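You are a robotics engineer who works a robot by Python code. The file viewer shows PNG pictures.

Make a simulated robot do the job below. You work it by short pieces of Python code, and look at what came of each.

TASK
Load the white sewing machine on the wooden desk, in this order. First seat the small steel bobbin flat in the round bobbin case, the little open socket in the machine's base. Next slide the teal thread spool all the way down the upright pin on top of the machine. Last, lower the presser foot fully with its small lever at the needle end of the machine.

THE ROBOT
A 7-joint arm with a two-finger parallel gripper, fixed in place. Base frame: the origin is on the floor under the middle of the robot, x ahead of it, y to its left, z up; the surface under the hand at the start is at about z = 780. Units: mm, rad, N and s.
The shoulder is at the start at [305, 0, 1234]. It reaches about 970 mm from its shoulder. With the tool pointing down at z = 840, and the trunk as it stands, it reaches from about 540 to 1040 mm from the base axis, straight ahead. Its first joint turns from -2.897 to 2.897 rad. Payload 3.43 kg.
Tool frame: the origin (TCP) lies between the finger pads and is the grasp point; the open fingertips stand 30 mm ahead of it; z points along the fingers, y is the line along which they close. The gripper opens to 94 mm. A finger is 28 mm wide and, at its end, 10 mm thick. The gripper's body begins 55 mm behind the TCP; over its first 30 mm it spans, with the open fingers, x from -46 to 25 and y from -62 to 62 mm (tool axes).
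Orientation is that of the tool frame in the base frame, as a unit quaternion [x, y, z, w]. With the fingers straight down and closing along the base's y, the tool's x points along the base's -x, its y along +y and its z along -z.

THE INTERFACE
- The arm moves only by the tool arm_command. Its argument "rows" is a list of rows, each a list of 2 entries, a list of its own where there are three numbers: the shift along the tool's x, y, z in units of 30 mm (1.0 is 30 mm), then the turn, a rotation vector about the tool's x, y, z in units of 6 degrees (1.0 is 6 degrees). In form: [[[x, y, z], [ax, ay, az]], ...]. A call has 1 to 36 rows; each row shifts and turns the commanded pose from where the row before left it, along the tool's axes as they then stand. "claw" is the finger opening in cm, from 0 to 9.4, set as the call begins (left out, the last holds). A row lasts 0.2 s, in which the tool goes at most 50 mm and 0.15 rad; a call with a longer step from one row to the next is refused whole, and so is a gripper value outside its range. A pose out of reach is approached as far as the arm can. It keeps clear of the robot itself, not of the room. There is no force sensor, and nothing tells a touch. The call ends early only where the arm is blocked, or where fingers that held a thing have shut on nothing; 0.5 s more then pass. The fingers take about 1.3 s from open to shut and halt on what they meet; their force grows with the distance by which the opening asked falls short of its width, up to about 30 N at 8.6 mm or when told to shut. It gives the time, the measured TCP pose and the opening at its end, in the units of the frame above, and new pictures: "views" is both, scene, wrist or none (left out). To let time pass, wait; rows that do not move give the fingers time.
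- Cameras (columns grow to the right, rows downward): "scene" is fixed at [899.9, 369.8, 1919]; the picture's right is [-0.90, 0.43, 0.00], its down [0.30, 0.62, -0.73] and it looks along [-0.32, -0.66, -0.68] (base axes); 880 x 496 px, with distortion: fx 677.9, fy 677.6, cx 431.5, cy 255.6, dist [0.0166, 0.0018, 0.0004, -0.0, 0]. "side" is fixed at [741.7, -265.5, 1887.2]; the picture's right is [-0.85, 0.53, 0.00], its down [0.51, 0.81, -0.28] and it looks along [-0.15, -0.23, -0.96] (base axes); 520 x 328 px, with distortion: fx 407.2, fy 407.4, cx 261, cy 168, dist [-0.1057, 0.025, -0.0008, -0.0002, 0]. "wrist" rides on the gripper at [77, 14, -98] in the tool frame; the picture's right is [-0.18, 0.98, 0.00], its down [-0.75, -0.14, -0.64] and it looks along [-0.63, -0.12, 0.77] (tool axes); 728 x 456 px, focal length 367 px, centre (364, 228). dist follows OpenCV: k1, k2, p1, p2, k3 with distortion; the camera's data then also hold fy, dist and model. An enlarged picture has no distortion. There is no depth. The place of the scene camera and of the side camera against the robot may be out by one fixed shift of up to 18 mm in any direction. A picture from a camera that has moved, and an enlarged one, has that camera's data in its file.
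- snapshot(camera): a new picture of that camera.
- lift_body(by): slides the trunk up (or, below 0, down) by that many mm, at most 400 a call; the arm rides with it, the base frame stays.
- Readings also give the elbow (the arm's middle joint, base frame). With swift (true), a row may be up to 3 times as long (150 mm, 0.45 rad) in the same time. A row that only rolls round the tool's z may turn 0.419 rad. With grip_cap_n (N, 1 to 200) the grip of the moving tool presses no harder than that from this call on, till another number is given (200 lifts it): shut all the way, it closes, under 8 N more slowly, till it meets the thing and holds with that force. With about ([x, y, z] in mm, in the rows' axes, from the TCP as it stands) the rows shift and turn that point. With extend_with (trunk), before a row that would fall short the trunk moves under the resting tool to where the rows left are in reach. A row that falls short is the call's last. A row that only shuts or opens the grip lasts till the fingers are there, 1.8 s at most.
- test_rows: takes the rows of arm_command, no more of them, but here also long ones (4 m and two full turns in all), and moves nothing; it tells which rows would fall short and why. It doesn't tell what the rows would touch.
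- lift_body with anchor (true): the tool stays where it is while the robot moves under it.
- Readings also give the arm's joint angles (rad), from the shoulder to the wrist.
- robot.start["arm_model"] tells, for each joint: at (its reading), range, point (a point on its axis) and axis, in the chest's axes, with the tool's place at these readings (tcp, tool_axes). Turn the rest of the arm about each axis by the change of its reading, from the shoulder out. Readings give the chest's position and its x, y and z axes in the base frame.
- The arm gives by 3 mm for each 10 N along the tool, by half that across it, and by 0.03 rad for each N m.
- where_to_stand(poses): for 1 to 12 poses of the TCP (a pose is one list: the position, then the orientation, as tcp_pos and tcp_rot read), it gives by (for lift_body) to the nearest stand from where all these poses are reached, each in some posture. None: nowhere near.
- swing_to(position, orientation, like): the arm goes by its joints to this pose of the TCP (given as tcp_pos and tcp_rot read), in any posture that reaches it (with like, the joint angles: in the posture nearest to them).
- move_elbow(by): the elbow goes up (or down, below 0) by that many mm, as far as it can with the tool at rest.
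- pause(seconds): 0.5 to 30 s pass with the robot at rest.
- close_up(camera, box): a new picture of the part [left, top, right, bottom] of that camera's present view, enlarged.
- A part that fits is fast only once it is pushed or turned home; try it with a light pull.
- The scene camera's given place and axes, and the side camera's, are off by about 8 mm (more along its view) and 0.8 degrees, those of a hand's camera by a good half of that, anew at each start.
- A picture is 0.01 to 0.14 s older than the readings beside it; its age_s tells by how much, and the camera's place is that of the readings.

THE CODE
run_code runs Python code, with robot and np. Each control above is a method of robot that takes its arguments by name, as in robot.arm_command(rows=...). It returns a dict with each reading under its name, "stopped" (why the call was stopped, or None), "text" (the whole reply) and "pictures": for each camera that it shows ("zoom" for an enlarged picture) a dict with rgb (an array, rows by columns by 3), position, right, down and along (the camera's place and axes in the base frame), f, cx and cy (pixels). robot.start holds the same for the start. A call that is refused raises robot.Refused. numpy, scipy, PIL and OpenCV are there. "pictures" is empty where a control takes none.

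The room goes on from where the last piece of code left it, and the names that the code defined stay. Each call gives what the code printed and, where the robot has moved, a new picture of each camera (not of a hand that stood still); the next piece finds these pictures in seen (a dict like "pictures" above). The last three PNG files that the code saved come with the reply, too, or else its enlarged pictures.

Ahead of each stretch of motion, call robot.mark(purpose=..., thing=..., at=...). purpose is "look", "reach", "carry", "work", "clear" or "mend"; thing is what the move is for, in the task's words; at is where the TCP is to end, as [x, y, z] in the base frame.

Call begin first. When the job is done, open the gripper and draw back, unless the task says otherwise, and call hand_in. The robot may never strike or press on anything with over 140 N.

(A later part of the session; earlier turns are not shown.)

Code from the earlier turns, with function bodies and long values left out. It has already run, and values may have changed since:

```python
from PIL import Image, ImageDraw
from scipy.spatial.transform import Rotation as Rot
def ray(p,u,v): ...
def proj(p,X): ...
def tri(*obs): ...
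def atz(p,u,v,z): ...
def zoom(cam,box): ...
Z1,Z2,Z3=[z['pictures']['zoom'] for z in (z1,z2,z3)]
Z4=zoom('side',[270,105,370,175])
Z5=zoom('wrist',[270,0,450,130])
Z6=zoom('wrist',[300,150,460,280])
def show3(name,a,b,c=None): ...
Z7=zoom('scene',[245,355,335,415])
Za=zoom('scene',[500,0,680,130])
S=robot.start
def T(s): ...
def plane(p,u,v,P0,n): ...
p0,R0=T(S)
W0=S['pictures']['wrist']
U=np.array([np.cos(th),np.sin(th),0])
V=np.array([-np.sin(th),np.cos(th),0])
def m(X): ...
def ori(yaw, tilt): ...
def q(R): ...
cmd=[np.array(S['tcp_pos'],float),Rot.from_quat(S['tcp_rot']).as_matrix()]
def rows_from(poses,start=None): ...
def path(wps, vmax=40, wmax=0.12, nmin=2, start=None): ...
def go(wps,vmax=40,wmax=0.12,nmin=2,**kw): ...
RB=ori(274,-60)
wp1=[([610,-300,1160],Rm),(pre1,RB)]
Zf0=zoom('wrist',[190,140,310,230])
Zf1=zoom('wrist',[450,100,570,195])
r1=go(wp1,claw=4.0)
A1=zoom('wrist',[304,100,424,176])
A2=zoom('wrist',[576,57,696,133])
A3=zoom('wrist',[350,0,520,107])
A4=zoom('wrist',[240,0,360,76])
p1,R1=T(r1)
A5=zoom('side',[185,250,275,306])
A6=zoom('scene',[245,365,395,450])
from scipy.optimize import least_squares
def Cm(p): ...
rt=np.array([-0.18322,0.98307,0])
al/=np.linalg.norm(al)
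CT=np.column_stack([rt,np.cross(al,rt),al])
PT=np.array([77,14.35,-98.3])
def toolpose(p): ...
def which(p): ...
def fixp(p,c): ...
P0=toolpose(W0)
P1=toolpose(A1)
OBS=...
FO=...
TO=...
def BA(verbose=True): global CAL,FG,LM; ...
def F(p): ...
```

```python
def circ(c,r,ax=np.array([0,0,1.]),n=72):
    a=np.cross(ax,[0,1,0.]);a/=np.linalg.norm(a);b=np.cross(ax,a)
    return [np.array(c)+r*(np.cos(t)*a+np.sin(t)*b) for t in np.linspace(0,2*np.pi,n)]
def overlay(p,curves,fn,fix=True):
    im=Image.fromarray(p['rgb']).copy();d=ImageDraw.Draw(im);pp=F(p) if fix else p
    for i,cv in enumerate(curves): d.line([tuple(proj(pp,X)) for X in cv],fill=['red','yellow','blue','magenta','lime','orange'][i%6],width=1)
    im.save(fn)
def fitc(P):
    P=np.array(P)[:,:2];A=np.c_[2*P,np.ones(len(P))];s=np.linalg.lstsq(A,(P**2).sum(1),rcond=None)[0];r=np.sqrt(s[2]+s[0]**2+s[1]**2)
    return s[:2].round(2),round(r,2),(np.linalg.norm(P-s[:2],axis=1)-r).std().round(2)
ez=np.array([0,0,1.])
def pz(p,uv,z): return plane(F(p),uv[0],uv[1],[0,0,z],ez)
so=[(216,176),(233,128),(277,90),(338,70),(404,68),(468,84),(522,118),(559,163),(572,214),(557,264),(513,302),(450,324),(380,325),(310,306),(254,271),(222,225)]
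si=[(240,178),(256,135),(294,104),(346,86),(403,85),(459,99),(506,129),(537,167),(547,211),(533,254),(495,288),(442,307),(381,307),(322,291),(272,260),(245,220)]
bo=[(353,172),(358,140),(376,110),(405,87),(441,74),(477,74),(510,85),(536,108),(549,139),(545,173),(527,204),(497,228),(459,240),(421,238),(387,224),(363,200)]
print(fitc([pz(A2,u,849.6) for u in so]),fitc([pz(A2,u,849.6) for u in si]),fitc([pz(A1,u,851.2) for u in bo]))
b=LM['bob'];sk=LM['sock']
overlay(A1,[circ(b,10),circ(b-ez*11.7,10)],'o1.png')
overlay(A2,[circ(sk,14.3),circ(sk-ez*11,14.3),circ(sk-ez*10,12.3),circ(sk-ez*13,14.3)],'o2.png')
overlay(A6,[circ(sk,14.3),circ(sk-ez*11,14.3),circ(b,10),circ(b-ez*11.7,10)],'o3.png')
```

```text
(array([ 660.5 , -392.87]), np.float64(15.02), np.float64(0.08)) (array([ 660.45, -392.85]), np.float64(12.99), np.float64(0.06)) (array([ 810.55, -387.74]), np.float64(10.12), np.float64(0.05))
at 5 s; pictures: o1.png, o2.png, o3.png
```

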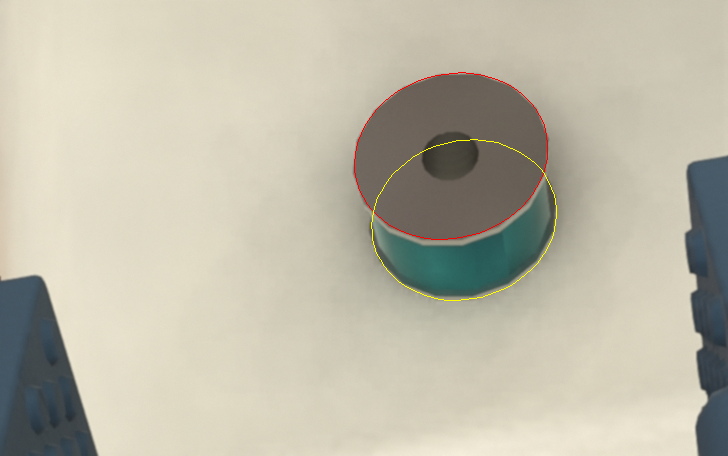

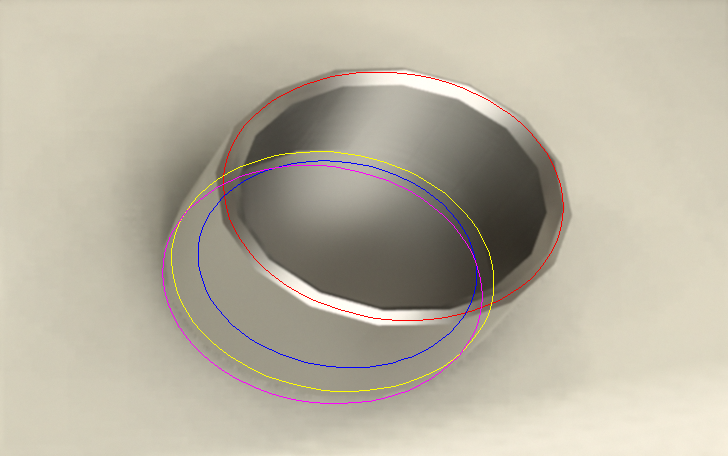

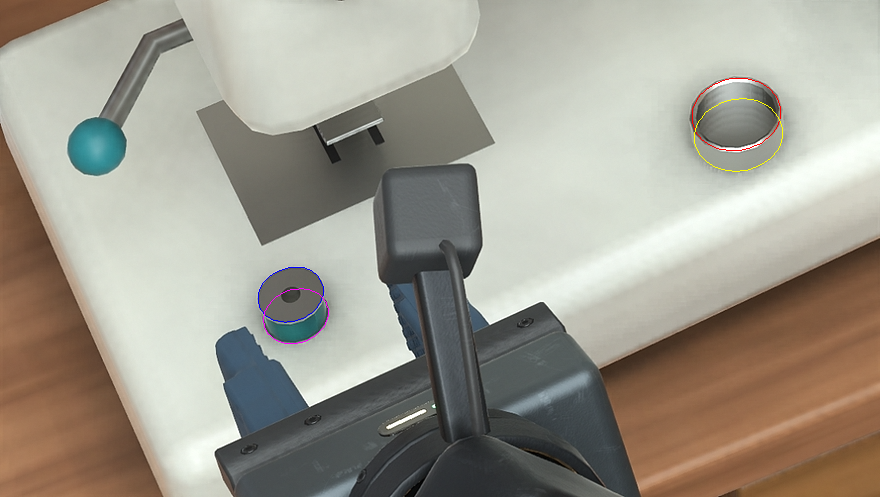

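```python
sn=robot.snapshot(camera='wrist');print(sn['text'],toolpose(sn['pictures']['wrist'])[0])
off=P1[0]-cmd[0]
gp=np.array([-9.4,0,25.0])
pg=LM['bob']-RB@gp
print(pg,off)
robot.mark(purpose='reach',thing='small steel bobbin',at=pg.round(1).tolist())
r2=go([(pg-off+V*18+ez*22,RB),(pg-off,RB)],vmax=18)
B1=zoom('wrist',[290,120,470,233]);P2=toolpose(B1);print(P2[0],P2[0]-pg)
c=proj(F(S['pictures']['side']),LM['bob']);B2=zoom('side',[c[0]-43,c[1]-22,c[0]+43,c[1]+32])
c=proj(F(S['pictures']['scene']),LM['bob']);B3=zoom('scene',[c[0]-73,c[1]-35,c[0]+73,c[1]+47])
```

```text
taken [ 807.65418956 -299.52615775  927.01395014]
[ 809.39155723 -370.89729286  871.85586324] [-1.19422883  0.50212674  2.8536961 ]
7 rows; stopped None tcp [ 807.5 -370.2  873.1] err [-3.1  1.2  4.1] rot err [-0.0004 -0.0009 -0.0007] open 39.9
  joints [-0.412, 0.656, 1.22, 1.602, 1.866, 0.956, 0.745] elbow [554.8, 69.6, 924.1] chest [307.4, 0.2, 1233.2]
[ 807.98280868 -371.19676416  871.2439073 ] [-1.40874855 -0.29947129 -0.61195593]
at 7 s; pictures: scene, wrist, side, 034_zoom.png, 035_zoom.png, 036_zoom.png
```

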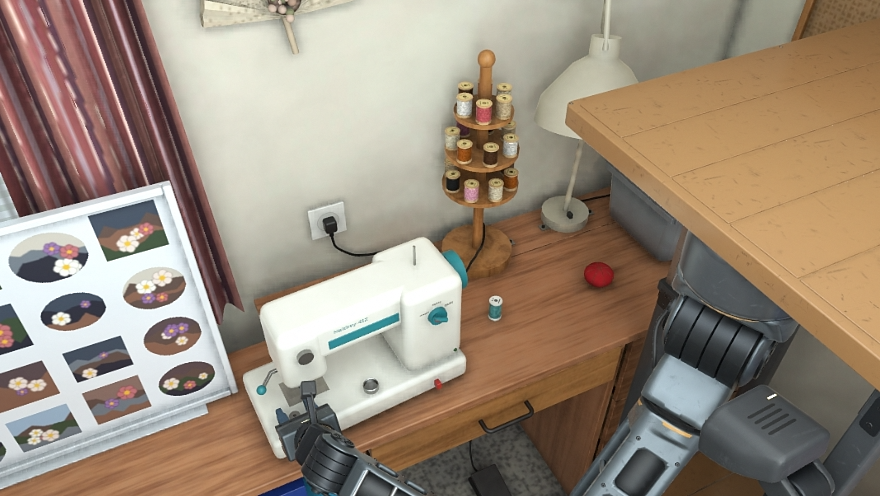

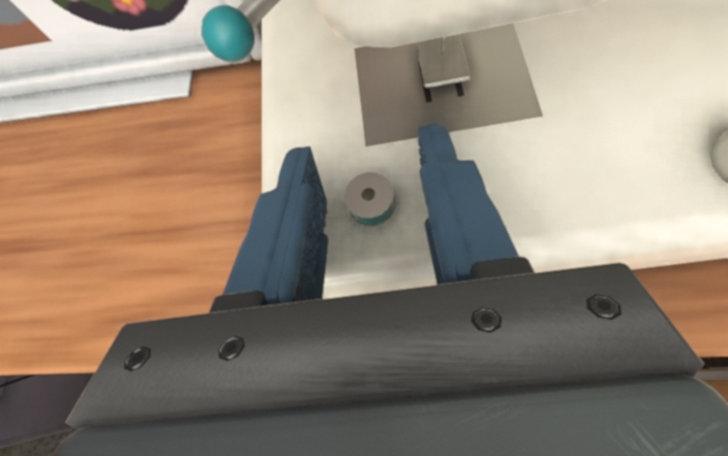

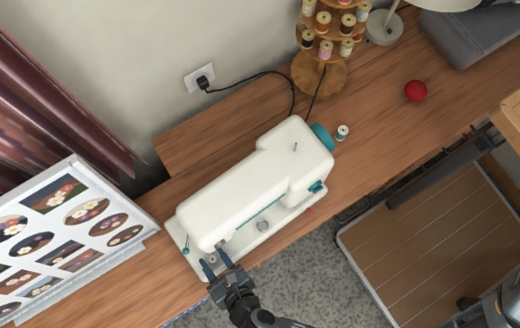

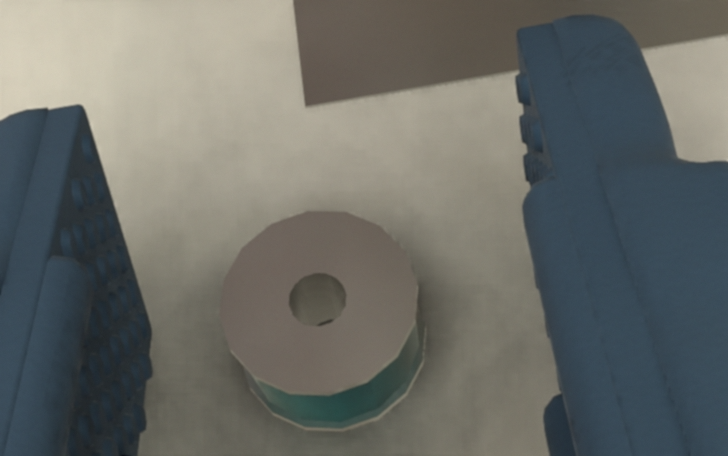

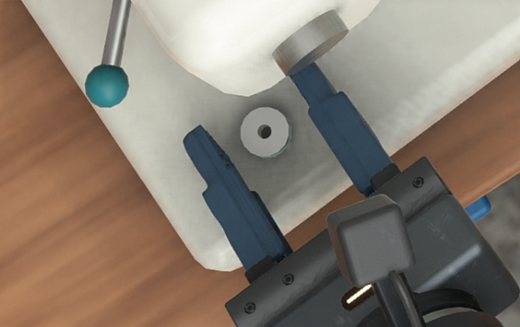

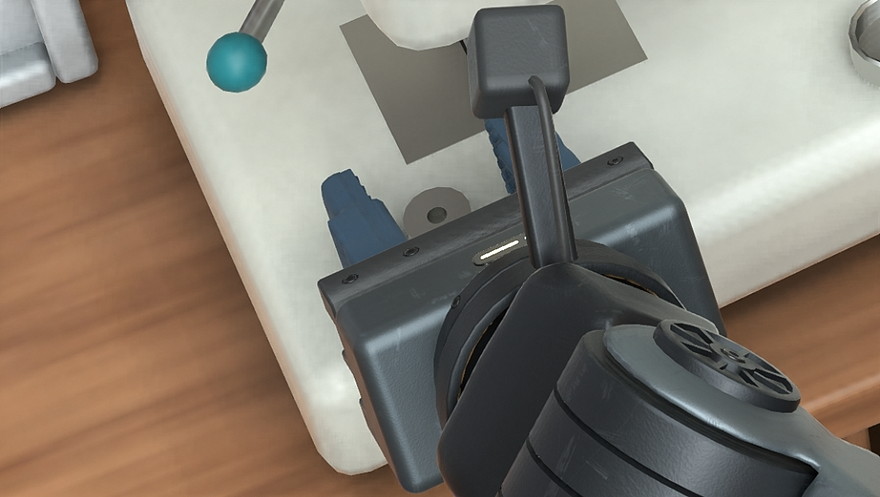

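```python
B4=zoom('wrist',[340,10,560,150]);B5=zoom('wrist',[180,0,300,76])
bo2=[(220,297),(232,262),(256,233),(288,215),(324,210),(359,216),(390,234),(411,262),(419,297),(414,330),(394,362),(363,385),(325,394),(287,391),(252,374),(229,346)]
for z in (849,850,851,852,853):
    c,r,e=fitc([pz(B1,u,z) for u in bo2]);print(z,c,r,e,(P2[1].T@(np.r_[c,z]-P2[0])).round(1))
print(tri((F(B1),318,299),(F(B2),264.5,131),(F(B3),437,214.5)))
overlay(B1,[circ(LM['bob'],10.1),[P2[0]+P2[1]@np.array(x) for x in [(13.7,-20.8,0),(13.7,-20.8,29.8),(-13.7,-20.8,29.8),(-13.7,20.8,29.8),(13.7,20.8,29.8),(13.7,20.8,0)]]],'o1.png')
Image.fromarray(B4['rgb']).save('o2.png');Image.fromarray(B5['rgb']).save('o3.png')
```

```text
849 [ 811.39 -388.5 ] 10.43 0.12 [-10.5  -2.1  26.3]
850 [ 811.26 -388.03] 10.35 0.12 [-9.9 -2.  25.4]
851 [ 811.13 -387.57] 10.28 0.11 [-9.2 -1.9 24.5]
852 [ 811.  -387.1] 10.2 0.11 [-8.6 -1.8 23.6]
853 [ 810.87 -386.63] 10.12 0.11 [-8.  -1.7 22.6]
(array([ 810.7, -387.7,  851.5]), [0.5, 0.3, 0.2])
at 7 s; pictures: o1.png, o2.png, o3.png
```

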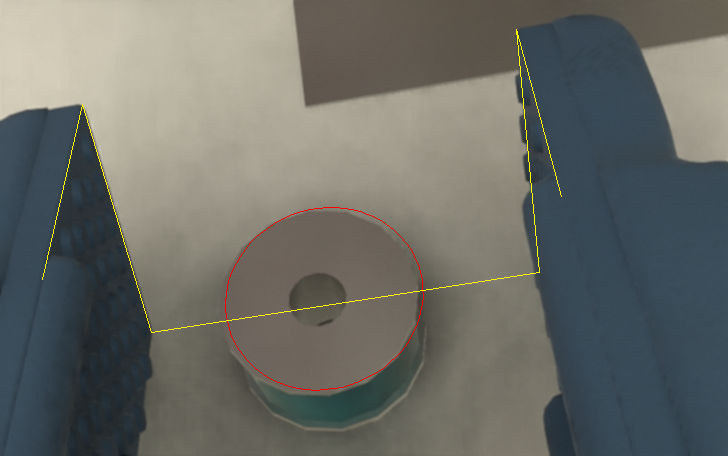

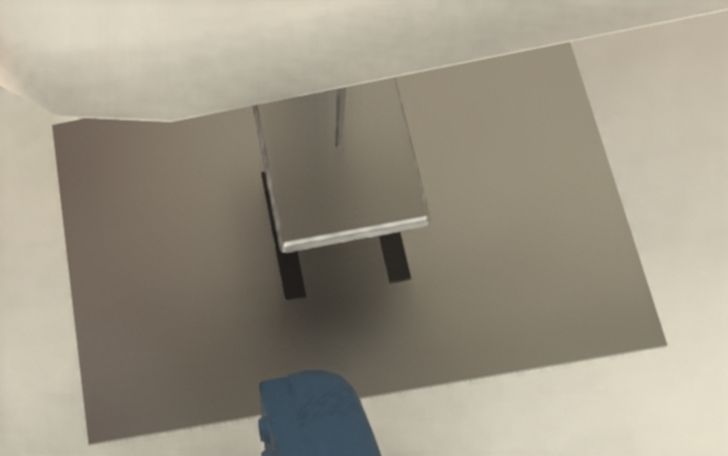

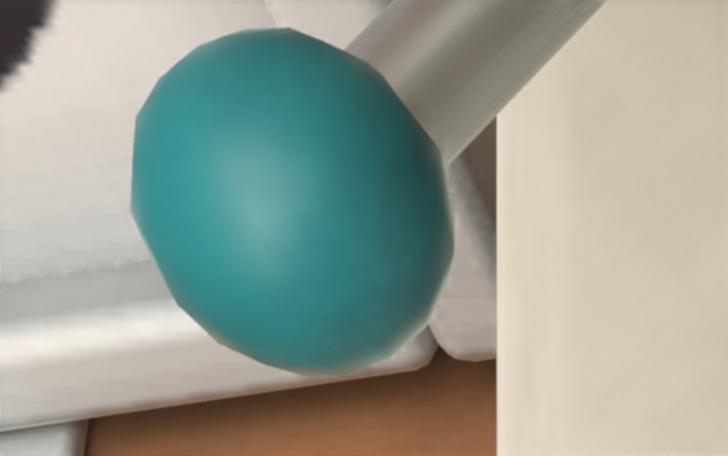

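```python
robot.mark(purpose='reach',thing='small steel bobbin',at=(P2[0]+U*1.8).round(1).tolist())
pn=cmd[0]+U*1.8+ez*0.3
rows=rows_from([(pn,RB)]*4)
r3=robot.arm_command(rows=rows,claw=0,grip_cap_n=12);cmd[0]=pn
print(r3['text'])
C1=zoom('wrist',[290,120,470,233]);P3=toolpose(C1);print(P3[0],P3[0]-cmd[0])
c=proj(F(S['pictures']['side']),LM['bob']);C2=zoom('side',[c[0]-43,c[1]-22,c[0]+43,c[1]+32])
```

```text
clock: 8.7
tcp_pos: [810.4, -370.9, 872.3]
tcp_rot: [0.633, -0.591, 0.365, 0.343]
opening: 19.6
joint angles: [-0.408, 0.66, 1.216, 1.593, 1.855, 0.956, 0.749]
elbow: [554.8, 70.6, 922.1]
joints allow a turn about the tool's z of: [2.269, -3.84]
trunk travel left (down, up): [-349.0, 141.0]
chest position: [307.4, 0.2, 1233.2]
chest axes: [[1.0, 0.0, -0.0015], [0.0, 1.0, 0.0], [0.0015, 0.0, 1.0]]
[ 810.05907128 -370.9902856   872.51834732] [-2.32233008  0.28357235  3.21618019]
at 9 s; pictures: scene, wrist, side, 041_zoom.png, 042_zoom.png
```

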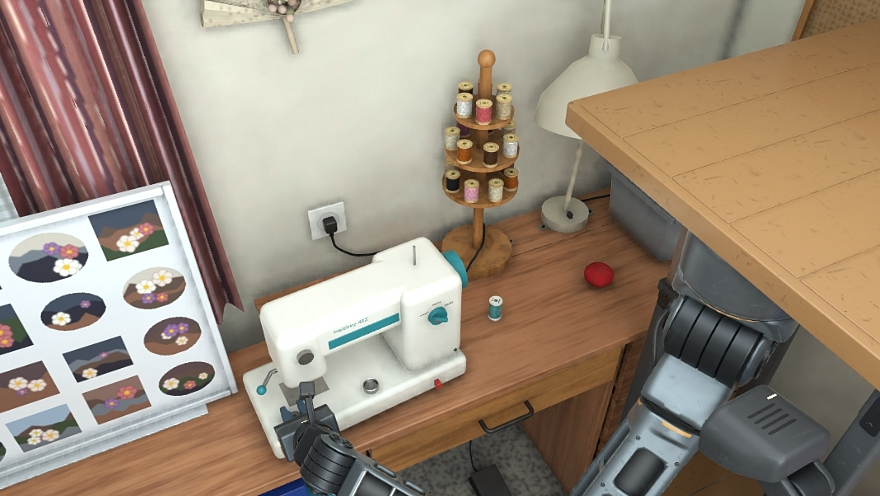

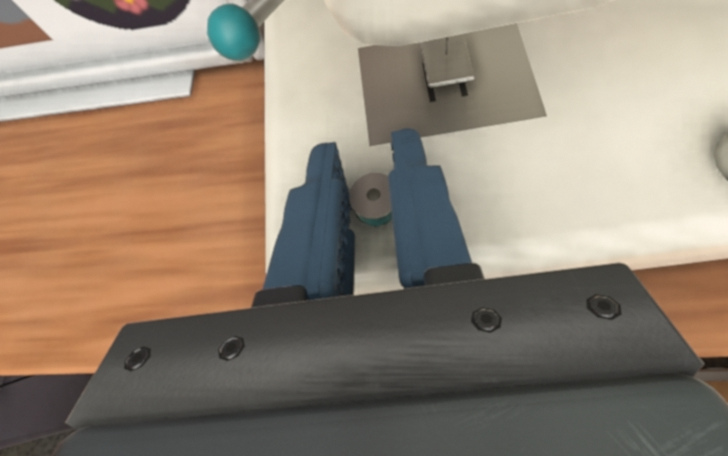

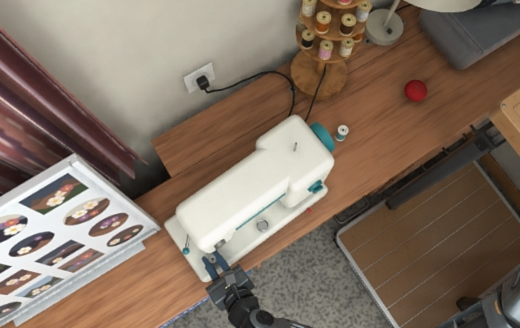

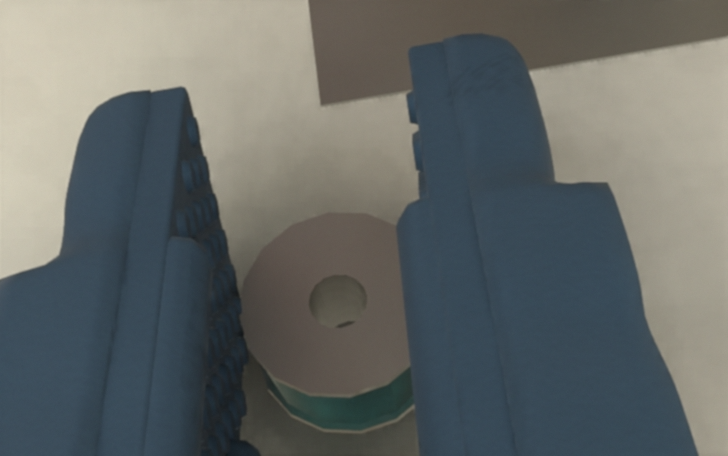

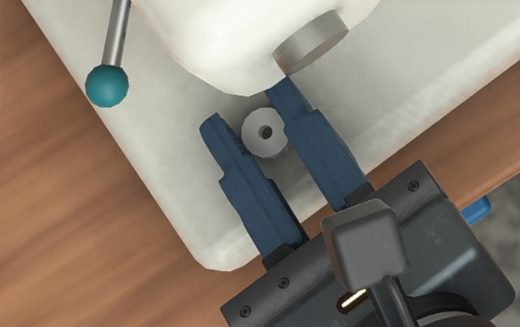

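```python
cg=cmd[0].copy()
d=LM['sock']-LM['bob'];d[2]=0
robot.mark(purpose='carry',thing='small steel bobbin',at=(P3[0]+d+ez*16).round(1).tolist())
r4=go([(cg+ez*14+d*0.02,RB),(cg+ez*24+d*0.3+V*4,RB),(cg+ez*24+d*0.8+V*2,RB),(cg+d+ez*16,RB)],vmax=24)
D1=zoom('wrist',[290,140,470,253]);P4=toolpose(D1);print(P4[0],P4[0]-cmd[0])
def zside(X,dy=0):
    c=proj(F(S['pictures']['side']),X);return zoom('side',[c[0]-43,c[1]-27+dy,c[0]+43,c[1]+27+dy])
def zscene(X,dy=0):
    c=proj(F(S['pictures']['scene']),X);return zoom('scene',[c[0]-73,c[1]-41+dy,c[0]+73,c[1]+41+dy])
D2=zside(LM['sock']);D3=zscene(LM['sock'])
```

```text
9 rows; stopped None tcp [ 661.4 -374.5  888. ] err [-0.8  1.9  2.7] rot err [-0.0024  0.0034 -0.0016] open 19.6
  joints [-0.705, 0.379, 1.48, 2.046, 2.206, 1.117, 0.524] elbow [445.9, 69.2, 860.6] chest [307.2, 0.2, 1232.8]
[ 659.97967661 -375.41849176  886.41878385] [-2.26393807  0.98478585  1.11661671]
at 11 s; pictures: scene, wrist, side, 045_zoom.png, 046_zoom.png, 047_zoom.png
```

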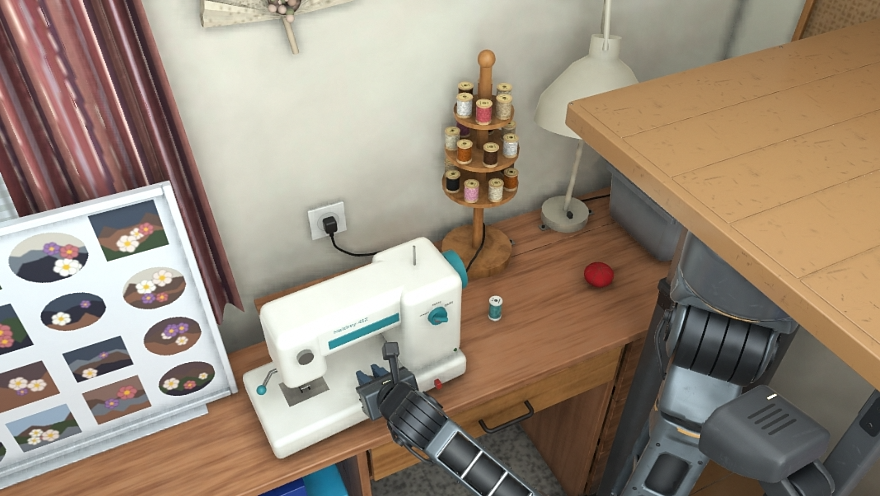

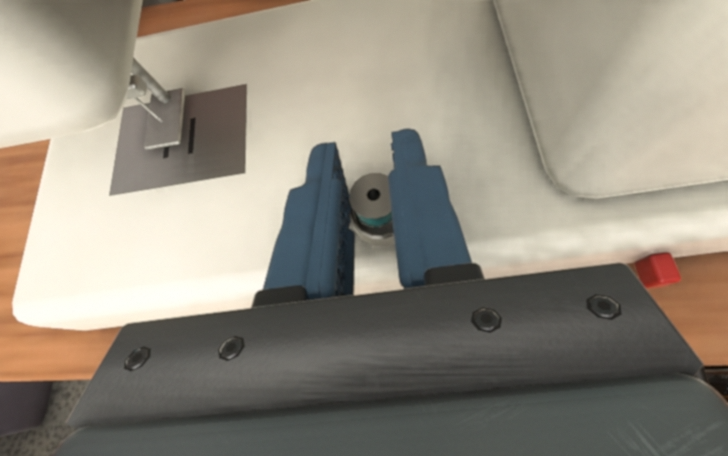

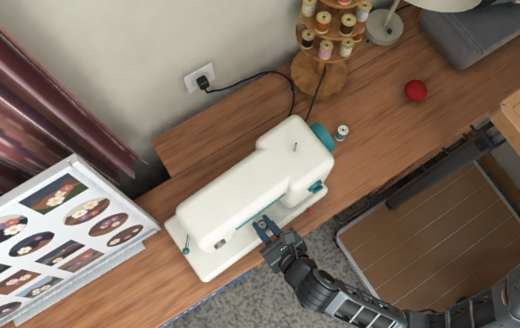

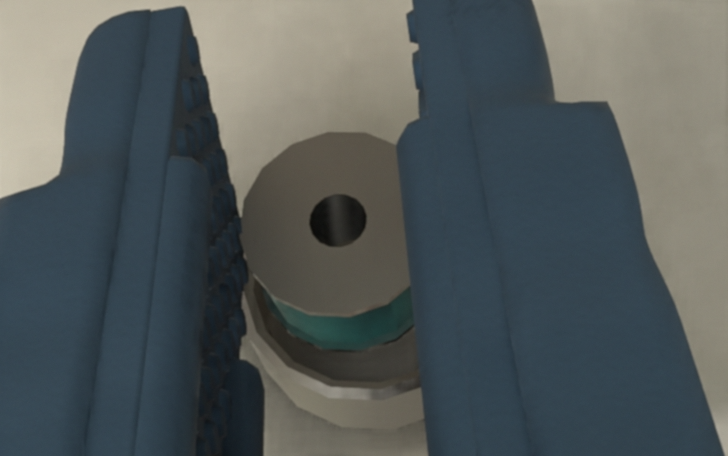

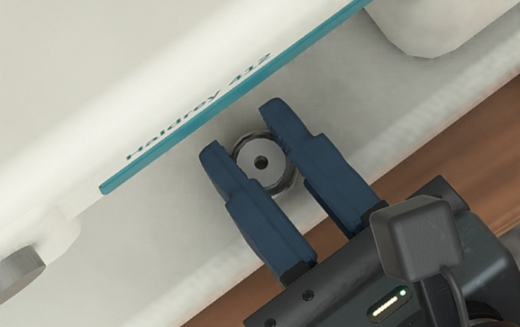

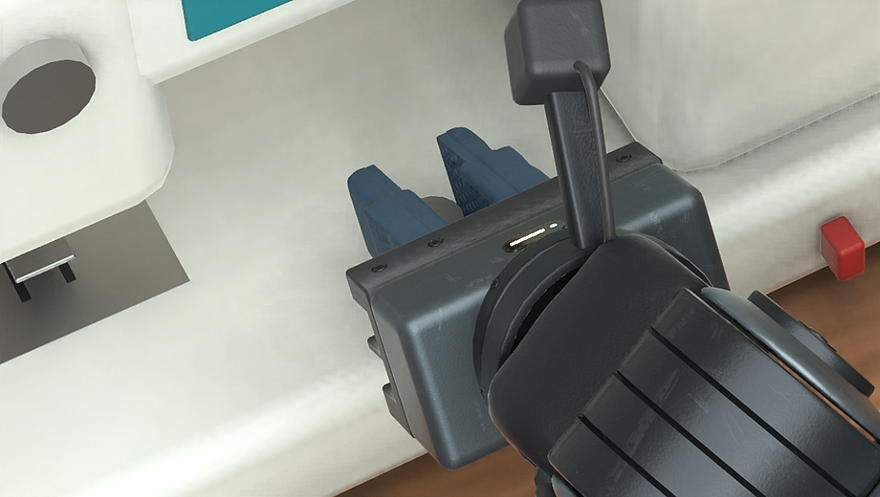

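```python
bt,e=tri((F(D1),338,220),(F(D2),261.5,162.5));print(bt,e,LM['sock'].round(1),P4[1].T@(bt-P4[0]))
sk=LM['sock']
overlay(D1,[circ(sk,15),circ(sk,13),circ(sk-ez*10.5,15),circ(bt,10.1),circ(bt-ez*11.5,10.1)],'o1.png')
overlay(D2,[circ(sk,15),circ(sk,13),circ(bt,10.1)],'o2.png')
D4=zoom('wrist',[90,60,290,200]);Image.fromarray(D4['rgb']).save('o3.png')
```

```text
[ 661.4 -391.6  865.7] [0.5, 0.5] [ 660.4 -392.9  849.6] [-9.83104048 -0.40263928 24.41955758]
at 11 s; pictures: o1.png, o2.png, o3.png
```

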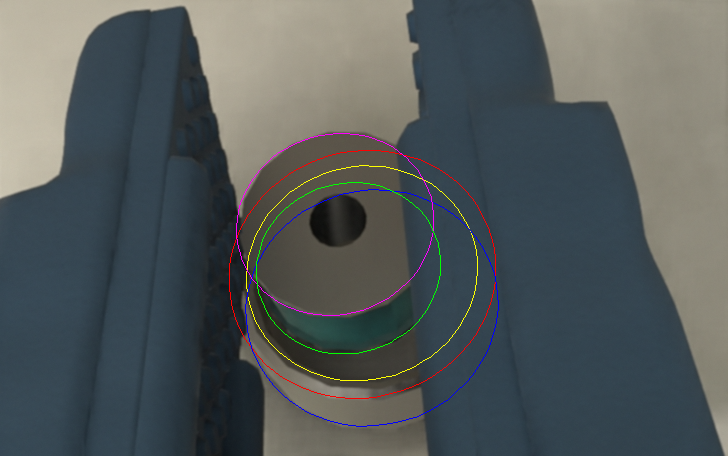

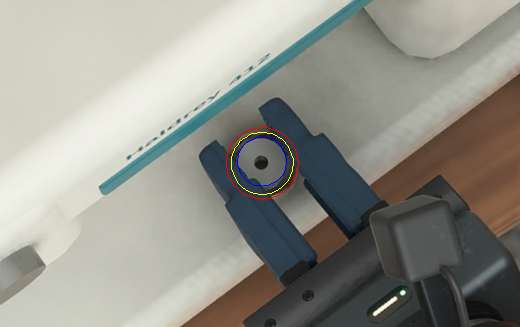

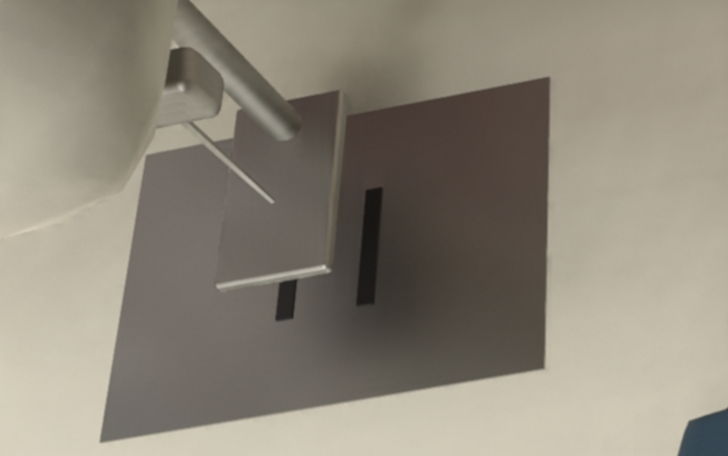

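```python
dd=np.array([-0.5,-1.1,-9.0])
robot.mark(purpose='carry',thing='small steel bobbin',at=(P4[0]+dd).round(1).tolist())
r5=go([(cmd[0]+[-0.5,-1.1,-3],RB),(cmd[0]+dd,RB)],vmax=4)
E1=zoom('wrist',[290,140,470,253]);P5=toolpose(E1);print(P5[0],P5[0]-cmd[0])
E2=zside(LM['sock'])
```

```text
4 rows; stopped None tcp [ 659.8 -377.9  877.9] err [-1.9 -0.4  1.6] rot err [-0.0017  0.0017  0.001 ] open 19.6
  joints [-0.723, 0.365, 1.501, 2.032, 2.211, 1.105, 0.545] elbow [442.8, 67.7, 859.4] chest [307.2, 0.3, 1232.7]
[ 659.67862912 -378.2189149   878.03349277] [-2.06498555 -0.71563729  1.73132564]
at 12 s; pictures: scene, wrist, side, 051_zoom.png, 052_zoom.png
```

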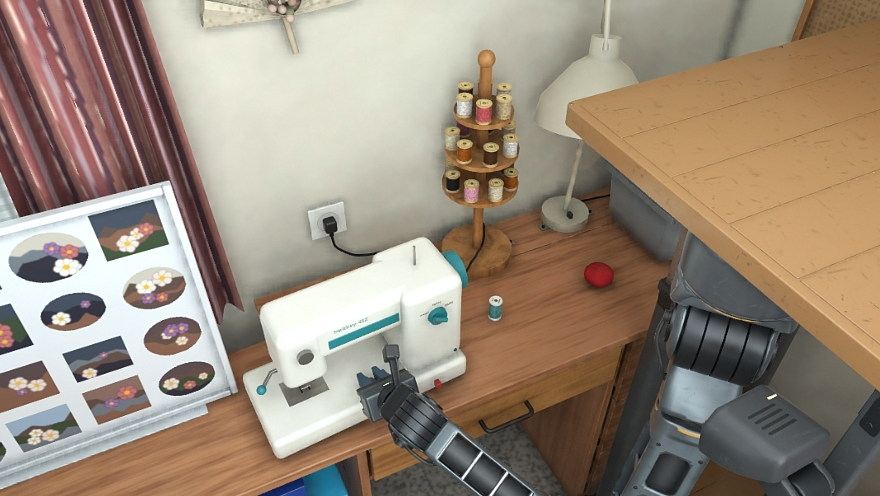

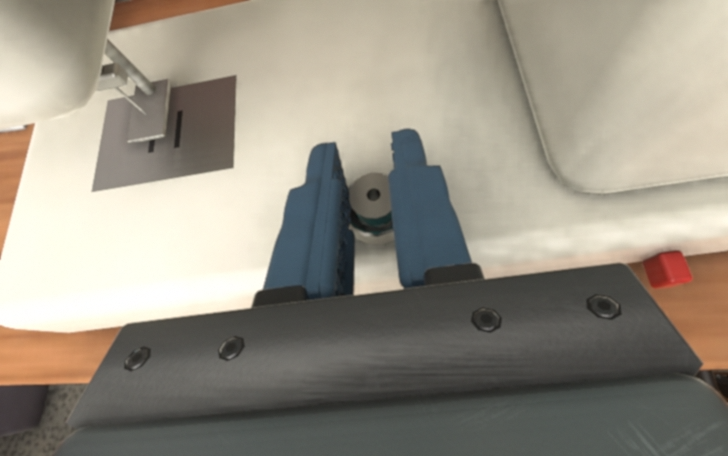

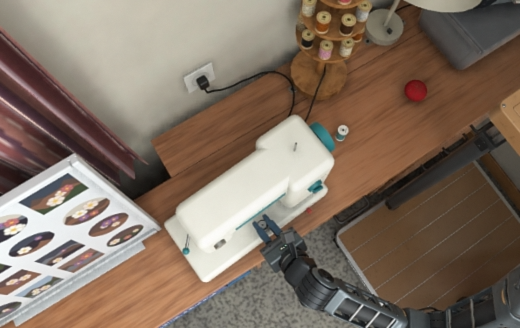

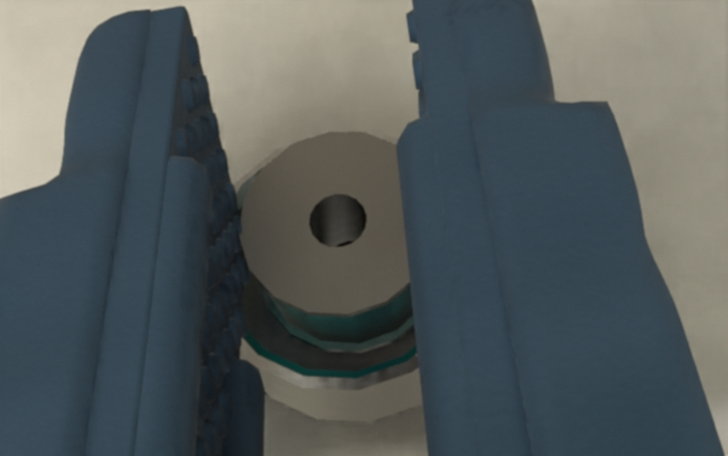

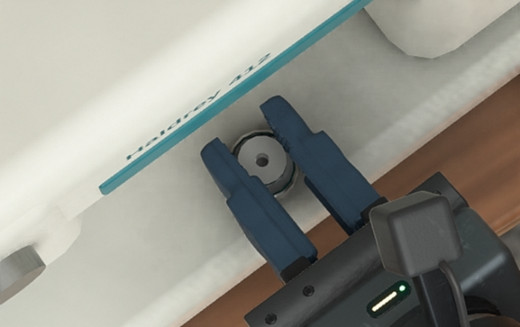

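```python
robot.mark(purpose='clear',thing='small steel bobbin',at=P5[0].round(1).tolist())
r6=robot.arm_command(rows=[[[0,0,0],[0,0,0]]],claw=3.6);print(r6['opening'],r6['tcp_pos'])
G1=zoom('wrist',[290,140,470,253]);P6=toolpose(G1)
G2=zside(LM['sock'])
G3=zoom('scene',[380,130,700,350])
```

```text
35.9 [659.9, -378.4, 877.9]
at 13 s; pictures: scene, wrist, side, 055_zoom.png, 056_zoom.png, 057_zoom.png
```

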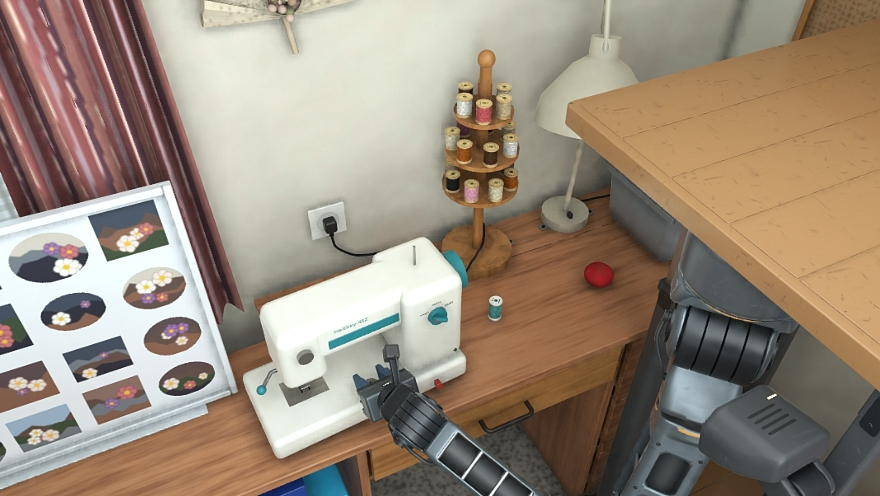

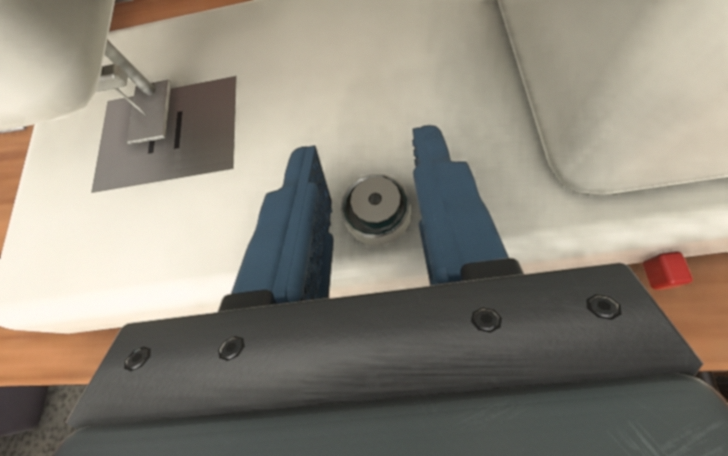

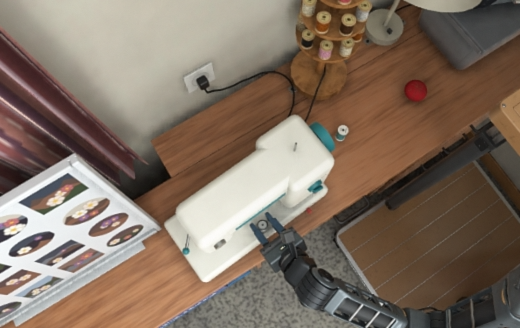

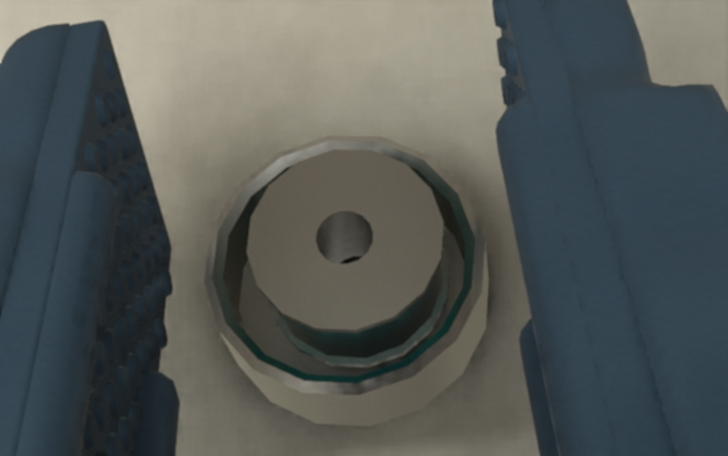

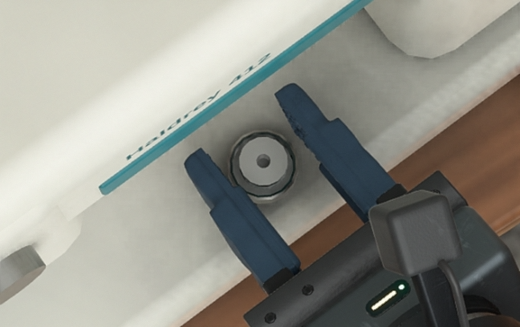

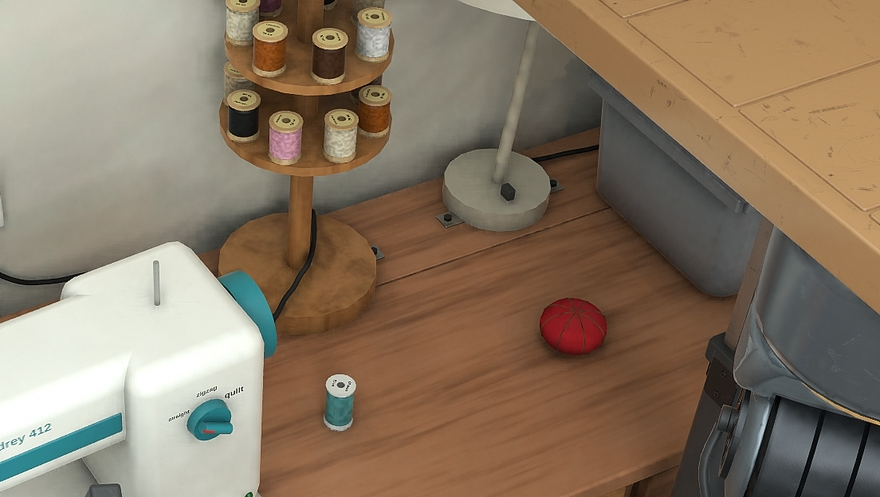

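```python
print('bobbin top now',tri((F(G1),344.5,237.5),(F(G2),263,161)))
Wsd=S['pictures']['side']
print('rack base',tri((F(G3),298,262),(F(Wsd),318,68)),'pink spool',tri((F(G3),286,121),(F(Wsd),326,44)),'cushion',tri((F(G3),574,325),(F(Wsd),416,90)))
print('handwheel',tri((F(Z2),402,103),(F(Z4),240,81)), 'spool bottom',plane(F(Z2),583,397,LM['spool']+14.5*np.array([0.55,0.835,0]),[0.55,0.835,0]))
AM=S['arm_model']
def fk(qq,ch):
    M=np.eye(4);pts=[];axs=[]
    for i in range(7):
        a=np.array(AM['axis'][i]);a/=np.linalg.norm(a);pt=np.array(AM['point'][i])
        pts.append(M[:3,:3]@pt+M[:3,3]+ch);axs.append(M[:3,:3]@a)
        Ri=Rot.from_rotvec(a*(qq[i]-AM['at'][i])).as_matrix();Mi=np.eye(4);Mi[:3,:3]=Ri;Mi[:3,3]=pt-Ri@pt;M=M@Mi
    return M[:3,:3]@np.array(AM['tcp'])+M[:3,3]+ch,M[:3,:3]@np.array(AM['tool_axes']).T,np.array(pts),np.array(axs)
def sim(q0,poses,ch,every=3):
    qq=np.array(q0,float)
    for k,(p,R) in enumerate(poses):
        for it in range(30):
            pp,RR,pts,axs=fk(qq,ch);e=np.r_[(p-pp)/1000,Rot.from_matrix(R@RR.T).as_rotvec()]
            J=np.vstack([np.cross(axs,pp-pts).T/1000,axs.T]);qq+=0.3*J.T@np.linalg.solve(J@J.T+1e-5*np.eye(6),e)
        if k%every==0 or k==len(poses)-1: print(k,p.round(),qq.round(2),'el',pts[3].round(),'wr',pts[5].round())
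    return qq
ch=np.array(r6['chest position'])
sim(S['joint angles'],path(wp1,start=T(S))[0],ch,30)
def spoolpose(yaw,c):
    R=ori(yaw,-60);return np.array(c)-R@[0,0,20.],R
sp=np.array([*LM['spool'][:2],807])
for yaw in (264,274):
    ps,RS=spoolpose(yaw,sp);h=-np.array([np.cos(np.radians(yaw)),np.sin(np.radians(yaw)),0])
    pre2=ps+h*50+ez*35
    wp2=[(cmd[0]+V*35+ez*18,RB),(np.array([550,-305,897.]),RB),(np.array([400,-335,880.]),RS),(pre2,RS)]
    poses,rows=path(wp2);print(yaw,robot.test_rows(rows=rows)['text']);sim(r6['joint angles'],poses,ch)
```

```text
bobbin top now (array([ 660.2, -392.6,  858.5]), [0.2, 0.2])
rack base (array([ 261.2, -708.4,  791.7]), [0.1, 0.1]) pink spool (array([ 314.8, -652.8, 1034.4]), [0.1, 0.1]) cushion (array([  59.7, -489.6,  803. ]), [0.2, 0.2])
handwheel (array([ 440.3, -505.5, 1012.8]), [2.8, 2.8]) spool bottom [ 336.95193063 -484.48645298  780.47984398]
0 [ 308. -400. 1369.] [0.62 1.95 0.95 1.84 0.99 1.99 0.41] el [ 584. -238. 1405.] wr [ 310. -398. 1574.]
18 [ 809. -300.  924.] [-0.48  0.55  1.    1.75  1.9   1.25  0.76] el [525.  76. 902.] wr [ 796. -123. 1027.]
264 every row is in reach
0 [ 662. -370.  881.] [-0.75  0.37  1.51  2.03  2.2   1.11  0.56] el [440.  71. 859.] wr [ 649. -193.  983.]
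3 [ 610. -314.  897.] [-1.21  0.38  1.91  2.25  2.19  1.17  0.54] el [389. 117. 855.] wr [ 598. -137.  999.]
6 [ 490. -310.  894.] [-1.41  0.55  2.38  2.47  2.39  1.02  0.36] el [362. 181. 876.] wr [ 489. -133.  996.]
9 [ 390. -341.  878.] [-1.4   0.54  2.67  2.49  2.63  0.97  0.27] el [353. 173. 871.] wr [ 409. -164.  980.]
12 [ 340. -422.  854.] [-1.38  0.34  2.83  2.33  2.87  0.97  0.17] el [337.  94. 841.] wr [ 358. -246.  957.]
13 [ 337. -430.  852.] [-1.37  0.32  2.84  2.31  2.88  0.97  0.17] el [335.  86. 839.] wr [ 355. -254.  955.]
274 every row is in reach
0 [ 662. -370.  881.] [-0.75  0.37  1.51  2.04  2.2   1.11  0.56] el [440.  71. 859.] wr [ 649. -193.  983.]
3 [ 608. -314.  897.] [-1.22  0.38  1.92  2.26  2.2   1.17  0.53] el [388. 119. 856.] wr [ 596. -137.  999.]
6 [ 487. -311.  893.] [-1.45  0.55  2.45  2.49  2.5   1.    0.28] el [352. 182. 875.] wr [ 475. -134.  996.]
9 [ 386. -343.  877.] [-1.52  0.53  2.87  2.51  2.93  0.95  0.06] el [325. 172. 868.] wr [ 373. -166.  979.]
12 [ 328. -422.  854.] [-1.51  0.33  3.07  2.34  3.18  0.96 -0.07] el [314.  95. 840.] wr [ 316. -245.  957.]
13 [ 325. -430.  852.] [-1.51  0.31  3.08  2.32  3.2   0.96 -0.08] el [314.  87. 839.] wr [ 313. -253.  955.]
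at 13 s; pictures: scene, wrist, side
```

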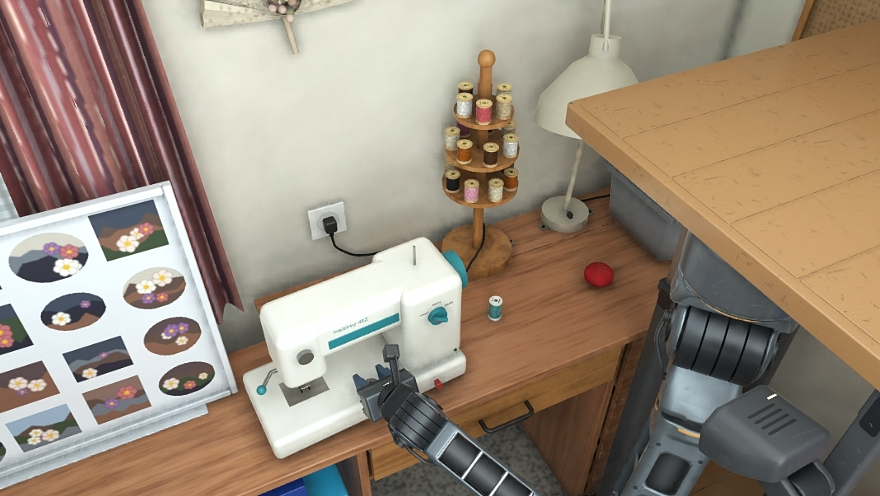

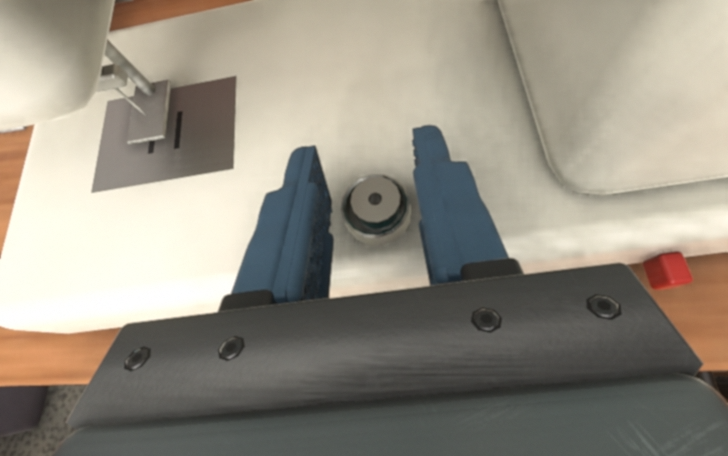

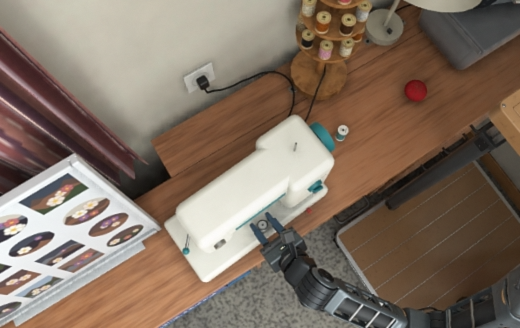

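```python
for z in (839,840,841,842): print('floor edge r at z',z,[np.linalg.norm(pz(A2,u,z)[:2]-sk[:2]).round(2) for u in [(298,151),(250,168),(482,228)]])
bo3=[(247,232),(259,199),(280,173),(310,156),(344,149),(378,153),(409,167),(432,192),(443,222),(442,256),(426,288),(399,313),(363,329),(325,329),(289,318),(262,295),(248,264)]
for z in (851,852,853,854,856): print(z,fitc([pz(G1,u,z) for u in bo3]))
yaw=258
ps,RS=spoolpose(yaw,sp);h=-np.array([np.cos(np.radians(yaw)),np.sin(np.radians(yaw)),0])
pre2=ps+h*50+ez*32
Rmid=ori(266,-60)
wp2=[(cmd[0]+V*35+ez*20,RB),(np.array([550,-308,897.]),Rmid),(np.array([405,-338,878.]),RS),(pre2,RS)]
poses,rows=path(wp2);print(len(rows),robot.test_rows(rows=rows)['text'])
for yp in (274,290,300):
    pp,RP=spoolpose(yp,[*LM['pin'][:2],1125])
    ext=[(ps,RS),(np.array([335,-460,950.]),RS),(np.array([370,-450,1110.]),ori((yaw+yp)/2,-60)),(pp+ez*10,RP),(pp-ez*56,RP)]
    print(yp,robot.test_rows(rows=rows_from(poses+ext))['text'])
```

```text
floor edge r at z 839 [np.float64(14.17), np.float64(13.58), np.float64(14.41)]
floor edge r at z 840 [np.float64(13.41), np.float64(13.11), np.float64(13.59)]
floor edge r at z 841 [np.float64(12.69), np.float64(12.69), np.float64(12.8)]
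floor edge r at z 842 [np.float64(12.0), np.float64(12.33), np.float64(12.04)]
851 (array([ 660.92, -396.05]), np.float64(10.54), np.float64(0.06))
852 (array([ 660.82, -395.59]), np.float64(10.47), np.float64(0.06))
853 (array([ 660.71, -395.14]), np.float64(10.39), np.float64(0.06))
854 (array([ 660.61, -394.69]), np.float64(10.32), np.float64(0.06))
856 (array([ 660.4 , -393.78]), np.float64(10.17), np.float64(0.06))
14 every row is in reach
274 would fall short: row 17, 18 (row 17: joint 4, 5 at its end (1 is at the shoulder); short by 59.0 mm and 0.052 rad; another posture of the arm reaches the last pose; with extend_with the robot looks for a place from which the rows are in reach)
290 would fall short: row 17, 18 (row 17: joint 4, 5 at its end (1 is at the shoulder); short by 72.0 mm and 0.122 rad; another posture of the arm reaches the last pose; with extend_with the robot looks for a place from which the rows are in reach)
300 would fall short: row 17, 18, 19 (row 17: joint 3, 5 at its end (1 is at the shoulder); short by 122.0 mm and 0.279 rad; another posture of the arm reaches the last pose; with extend_with the robot looks for a place from which the rows are in reach)
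at 13 s; pictures: scene, wrist, side
```

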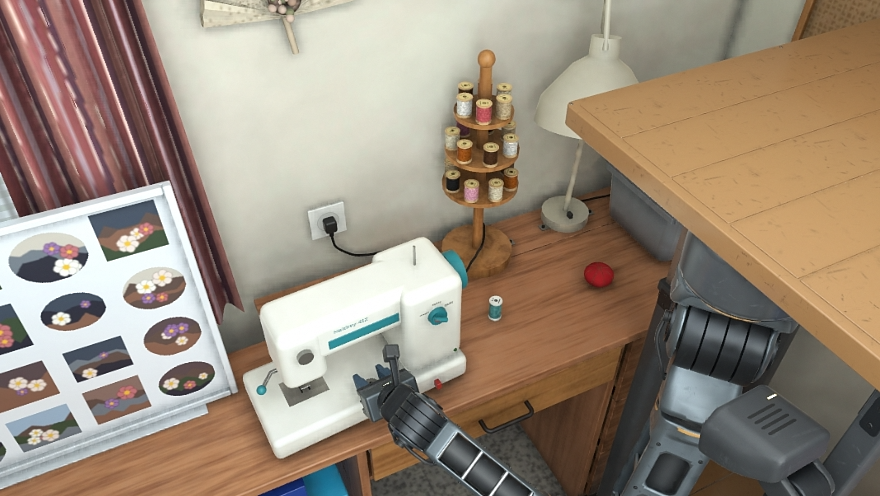

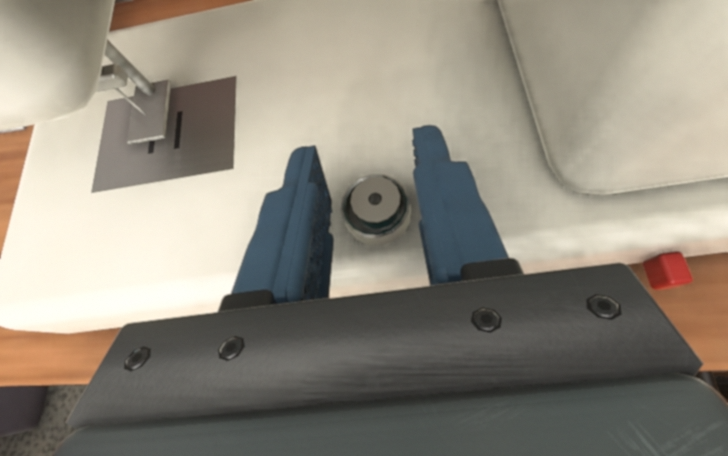

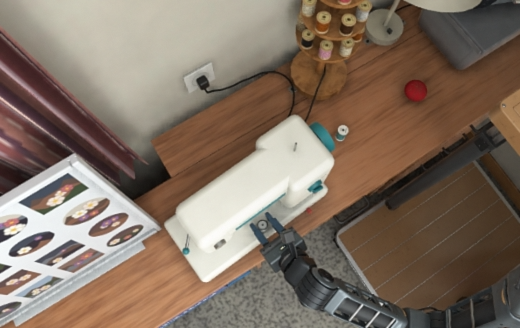

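```python
def spoolpose(yaw,tilt,c,g=(0,0,22.)):
    R=ori(yaw,-tilt);return np.array(c)-R@np.array(g),R
for tilt in (35,45):
  for yaw,yp in ((260,260),(274,274),(274,295)):
    ps,RS=spoolpose(yaw,tilt,sp);h=-np.array([np.cos(np.radians(yaw)),np.sin(np.radians(yaw)),0])
    pre2=ps+h*45+ez*50
    wp2=[(cmd[0]+V*35+ez*20,RB),(np.array([550,-305,897.]),ori(274,-56)),(np.array([395,-335,890.]),ori(yaw,-(tilt+8))),(pre2,RS)]
    poses,rows=path(wp2)
    pp,RP=spoolpose(yp,tilt,[*LM['pin'][:2],1125])
    ext=[(ps,RS),(ps+ez*130,RS),(ps+[25,0,290],ori((yaw+yp)/2,-tilt)),(pp+ez*10,RP),(pp-ez*56,RP)]
    print(tilt,yaw,yp,len(poses),robot.test_rows(rows=rows_from(poses+ext))['text'])
L1=zoom('side',[380,0,520,88]);L2=zoom('scene',[500,20,680,150])
```

```text
35 260 260 14 every row is in reach
35 274 274 15 would fall short: row 9, 10, 11, 12, 13, 14, 15, 16 (row 9: joint 4 at its end (1 is at the shoulder); short by 37.0 mm and 0.052 rad; another posture of the arm reaches the last pose; with extend_with the robot looks for a place from which the rows are in reach)
35 274 295 15 would fall short: row 9, 10, 11, 12, 13, 14, 15, 16 (row 9: joint 4 at its end (1 is at the shoulder); short by 37.0 mm and 0.052 rad; another posture of the arm reaches the last pose; with extend_with the robot looks for a place from which the rows are in reach)
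45 260 260 14 every row is in reach
45 274 274 14 would fall short: row 8, 9, 10, 11, 12, 13, 14, 15, 16, 17 (row 8: joint 4 at its end (1 is at the shoulder); short by 7.0 mm and 0.0 rad; another posture of the arm reaches the last pose; with extend_with the robot looks for a place from which the rows are in reach)
45 274 295 14 would fall short: row 8, 9, 10, 11, 12, 13, 14, 15, 16, 17 (row 8: joint 4 at its end (1 is at the shoulder); short by 7.0 mm and 0.0 rad; another posture of the arm reaches the last pose; with extend_with the robot looks for a place from which the rows are in reach)
at 13 s; pictures: scene, wrist, side, 073_zoom.png, 074_zoom.png
```

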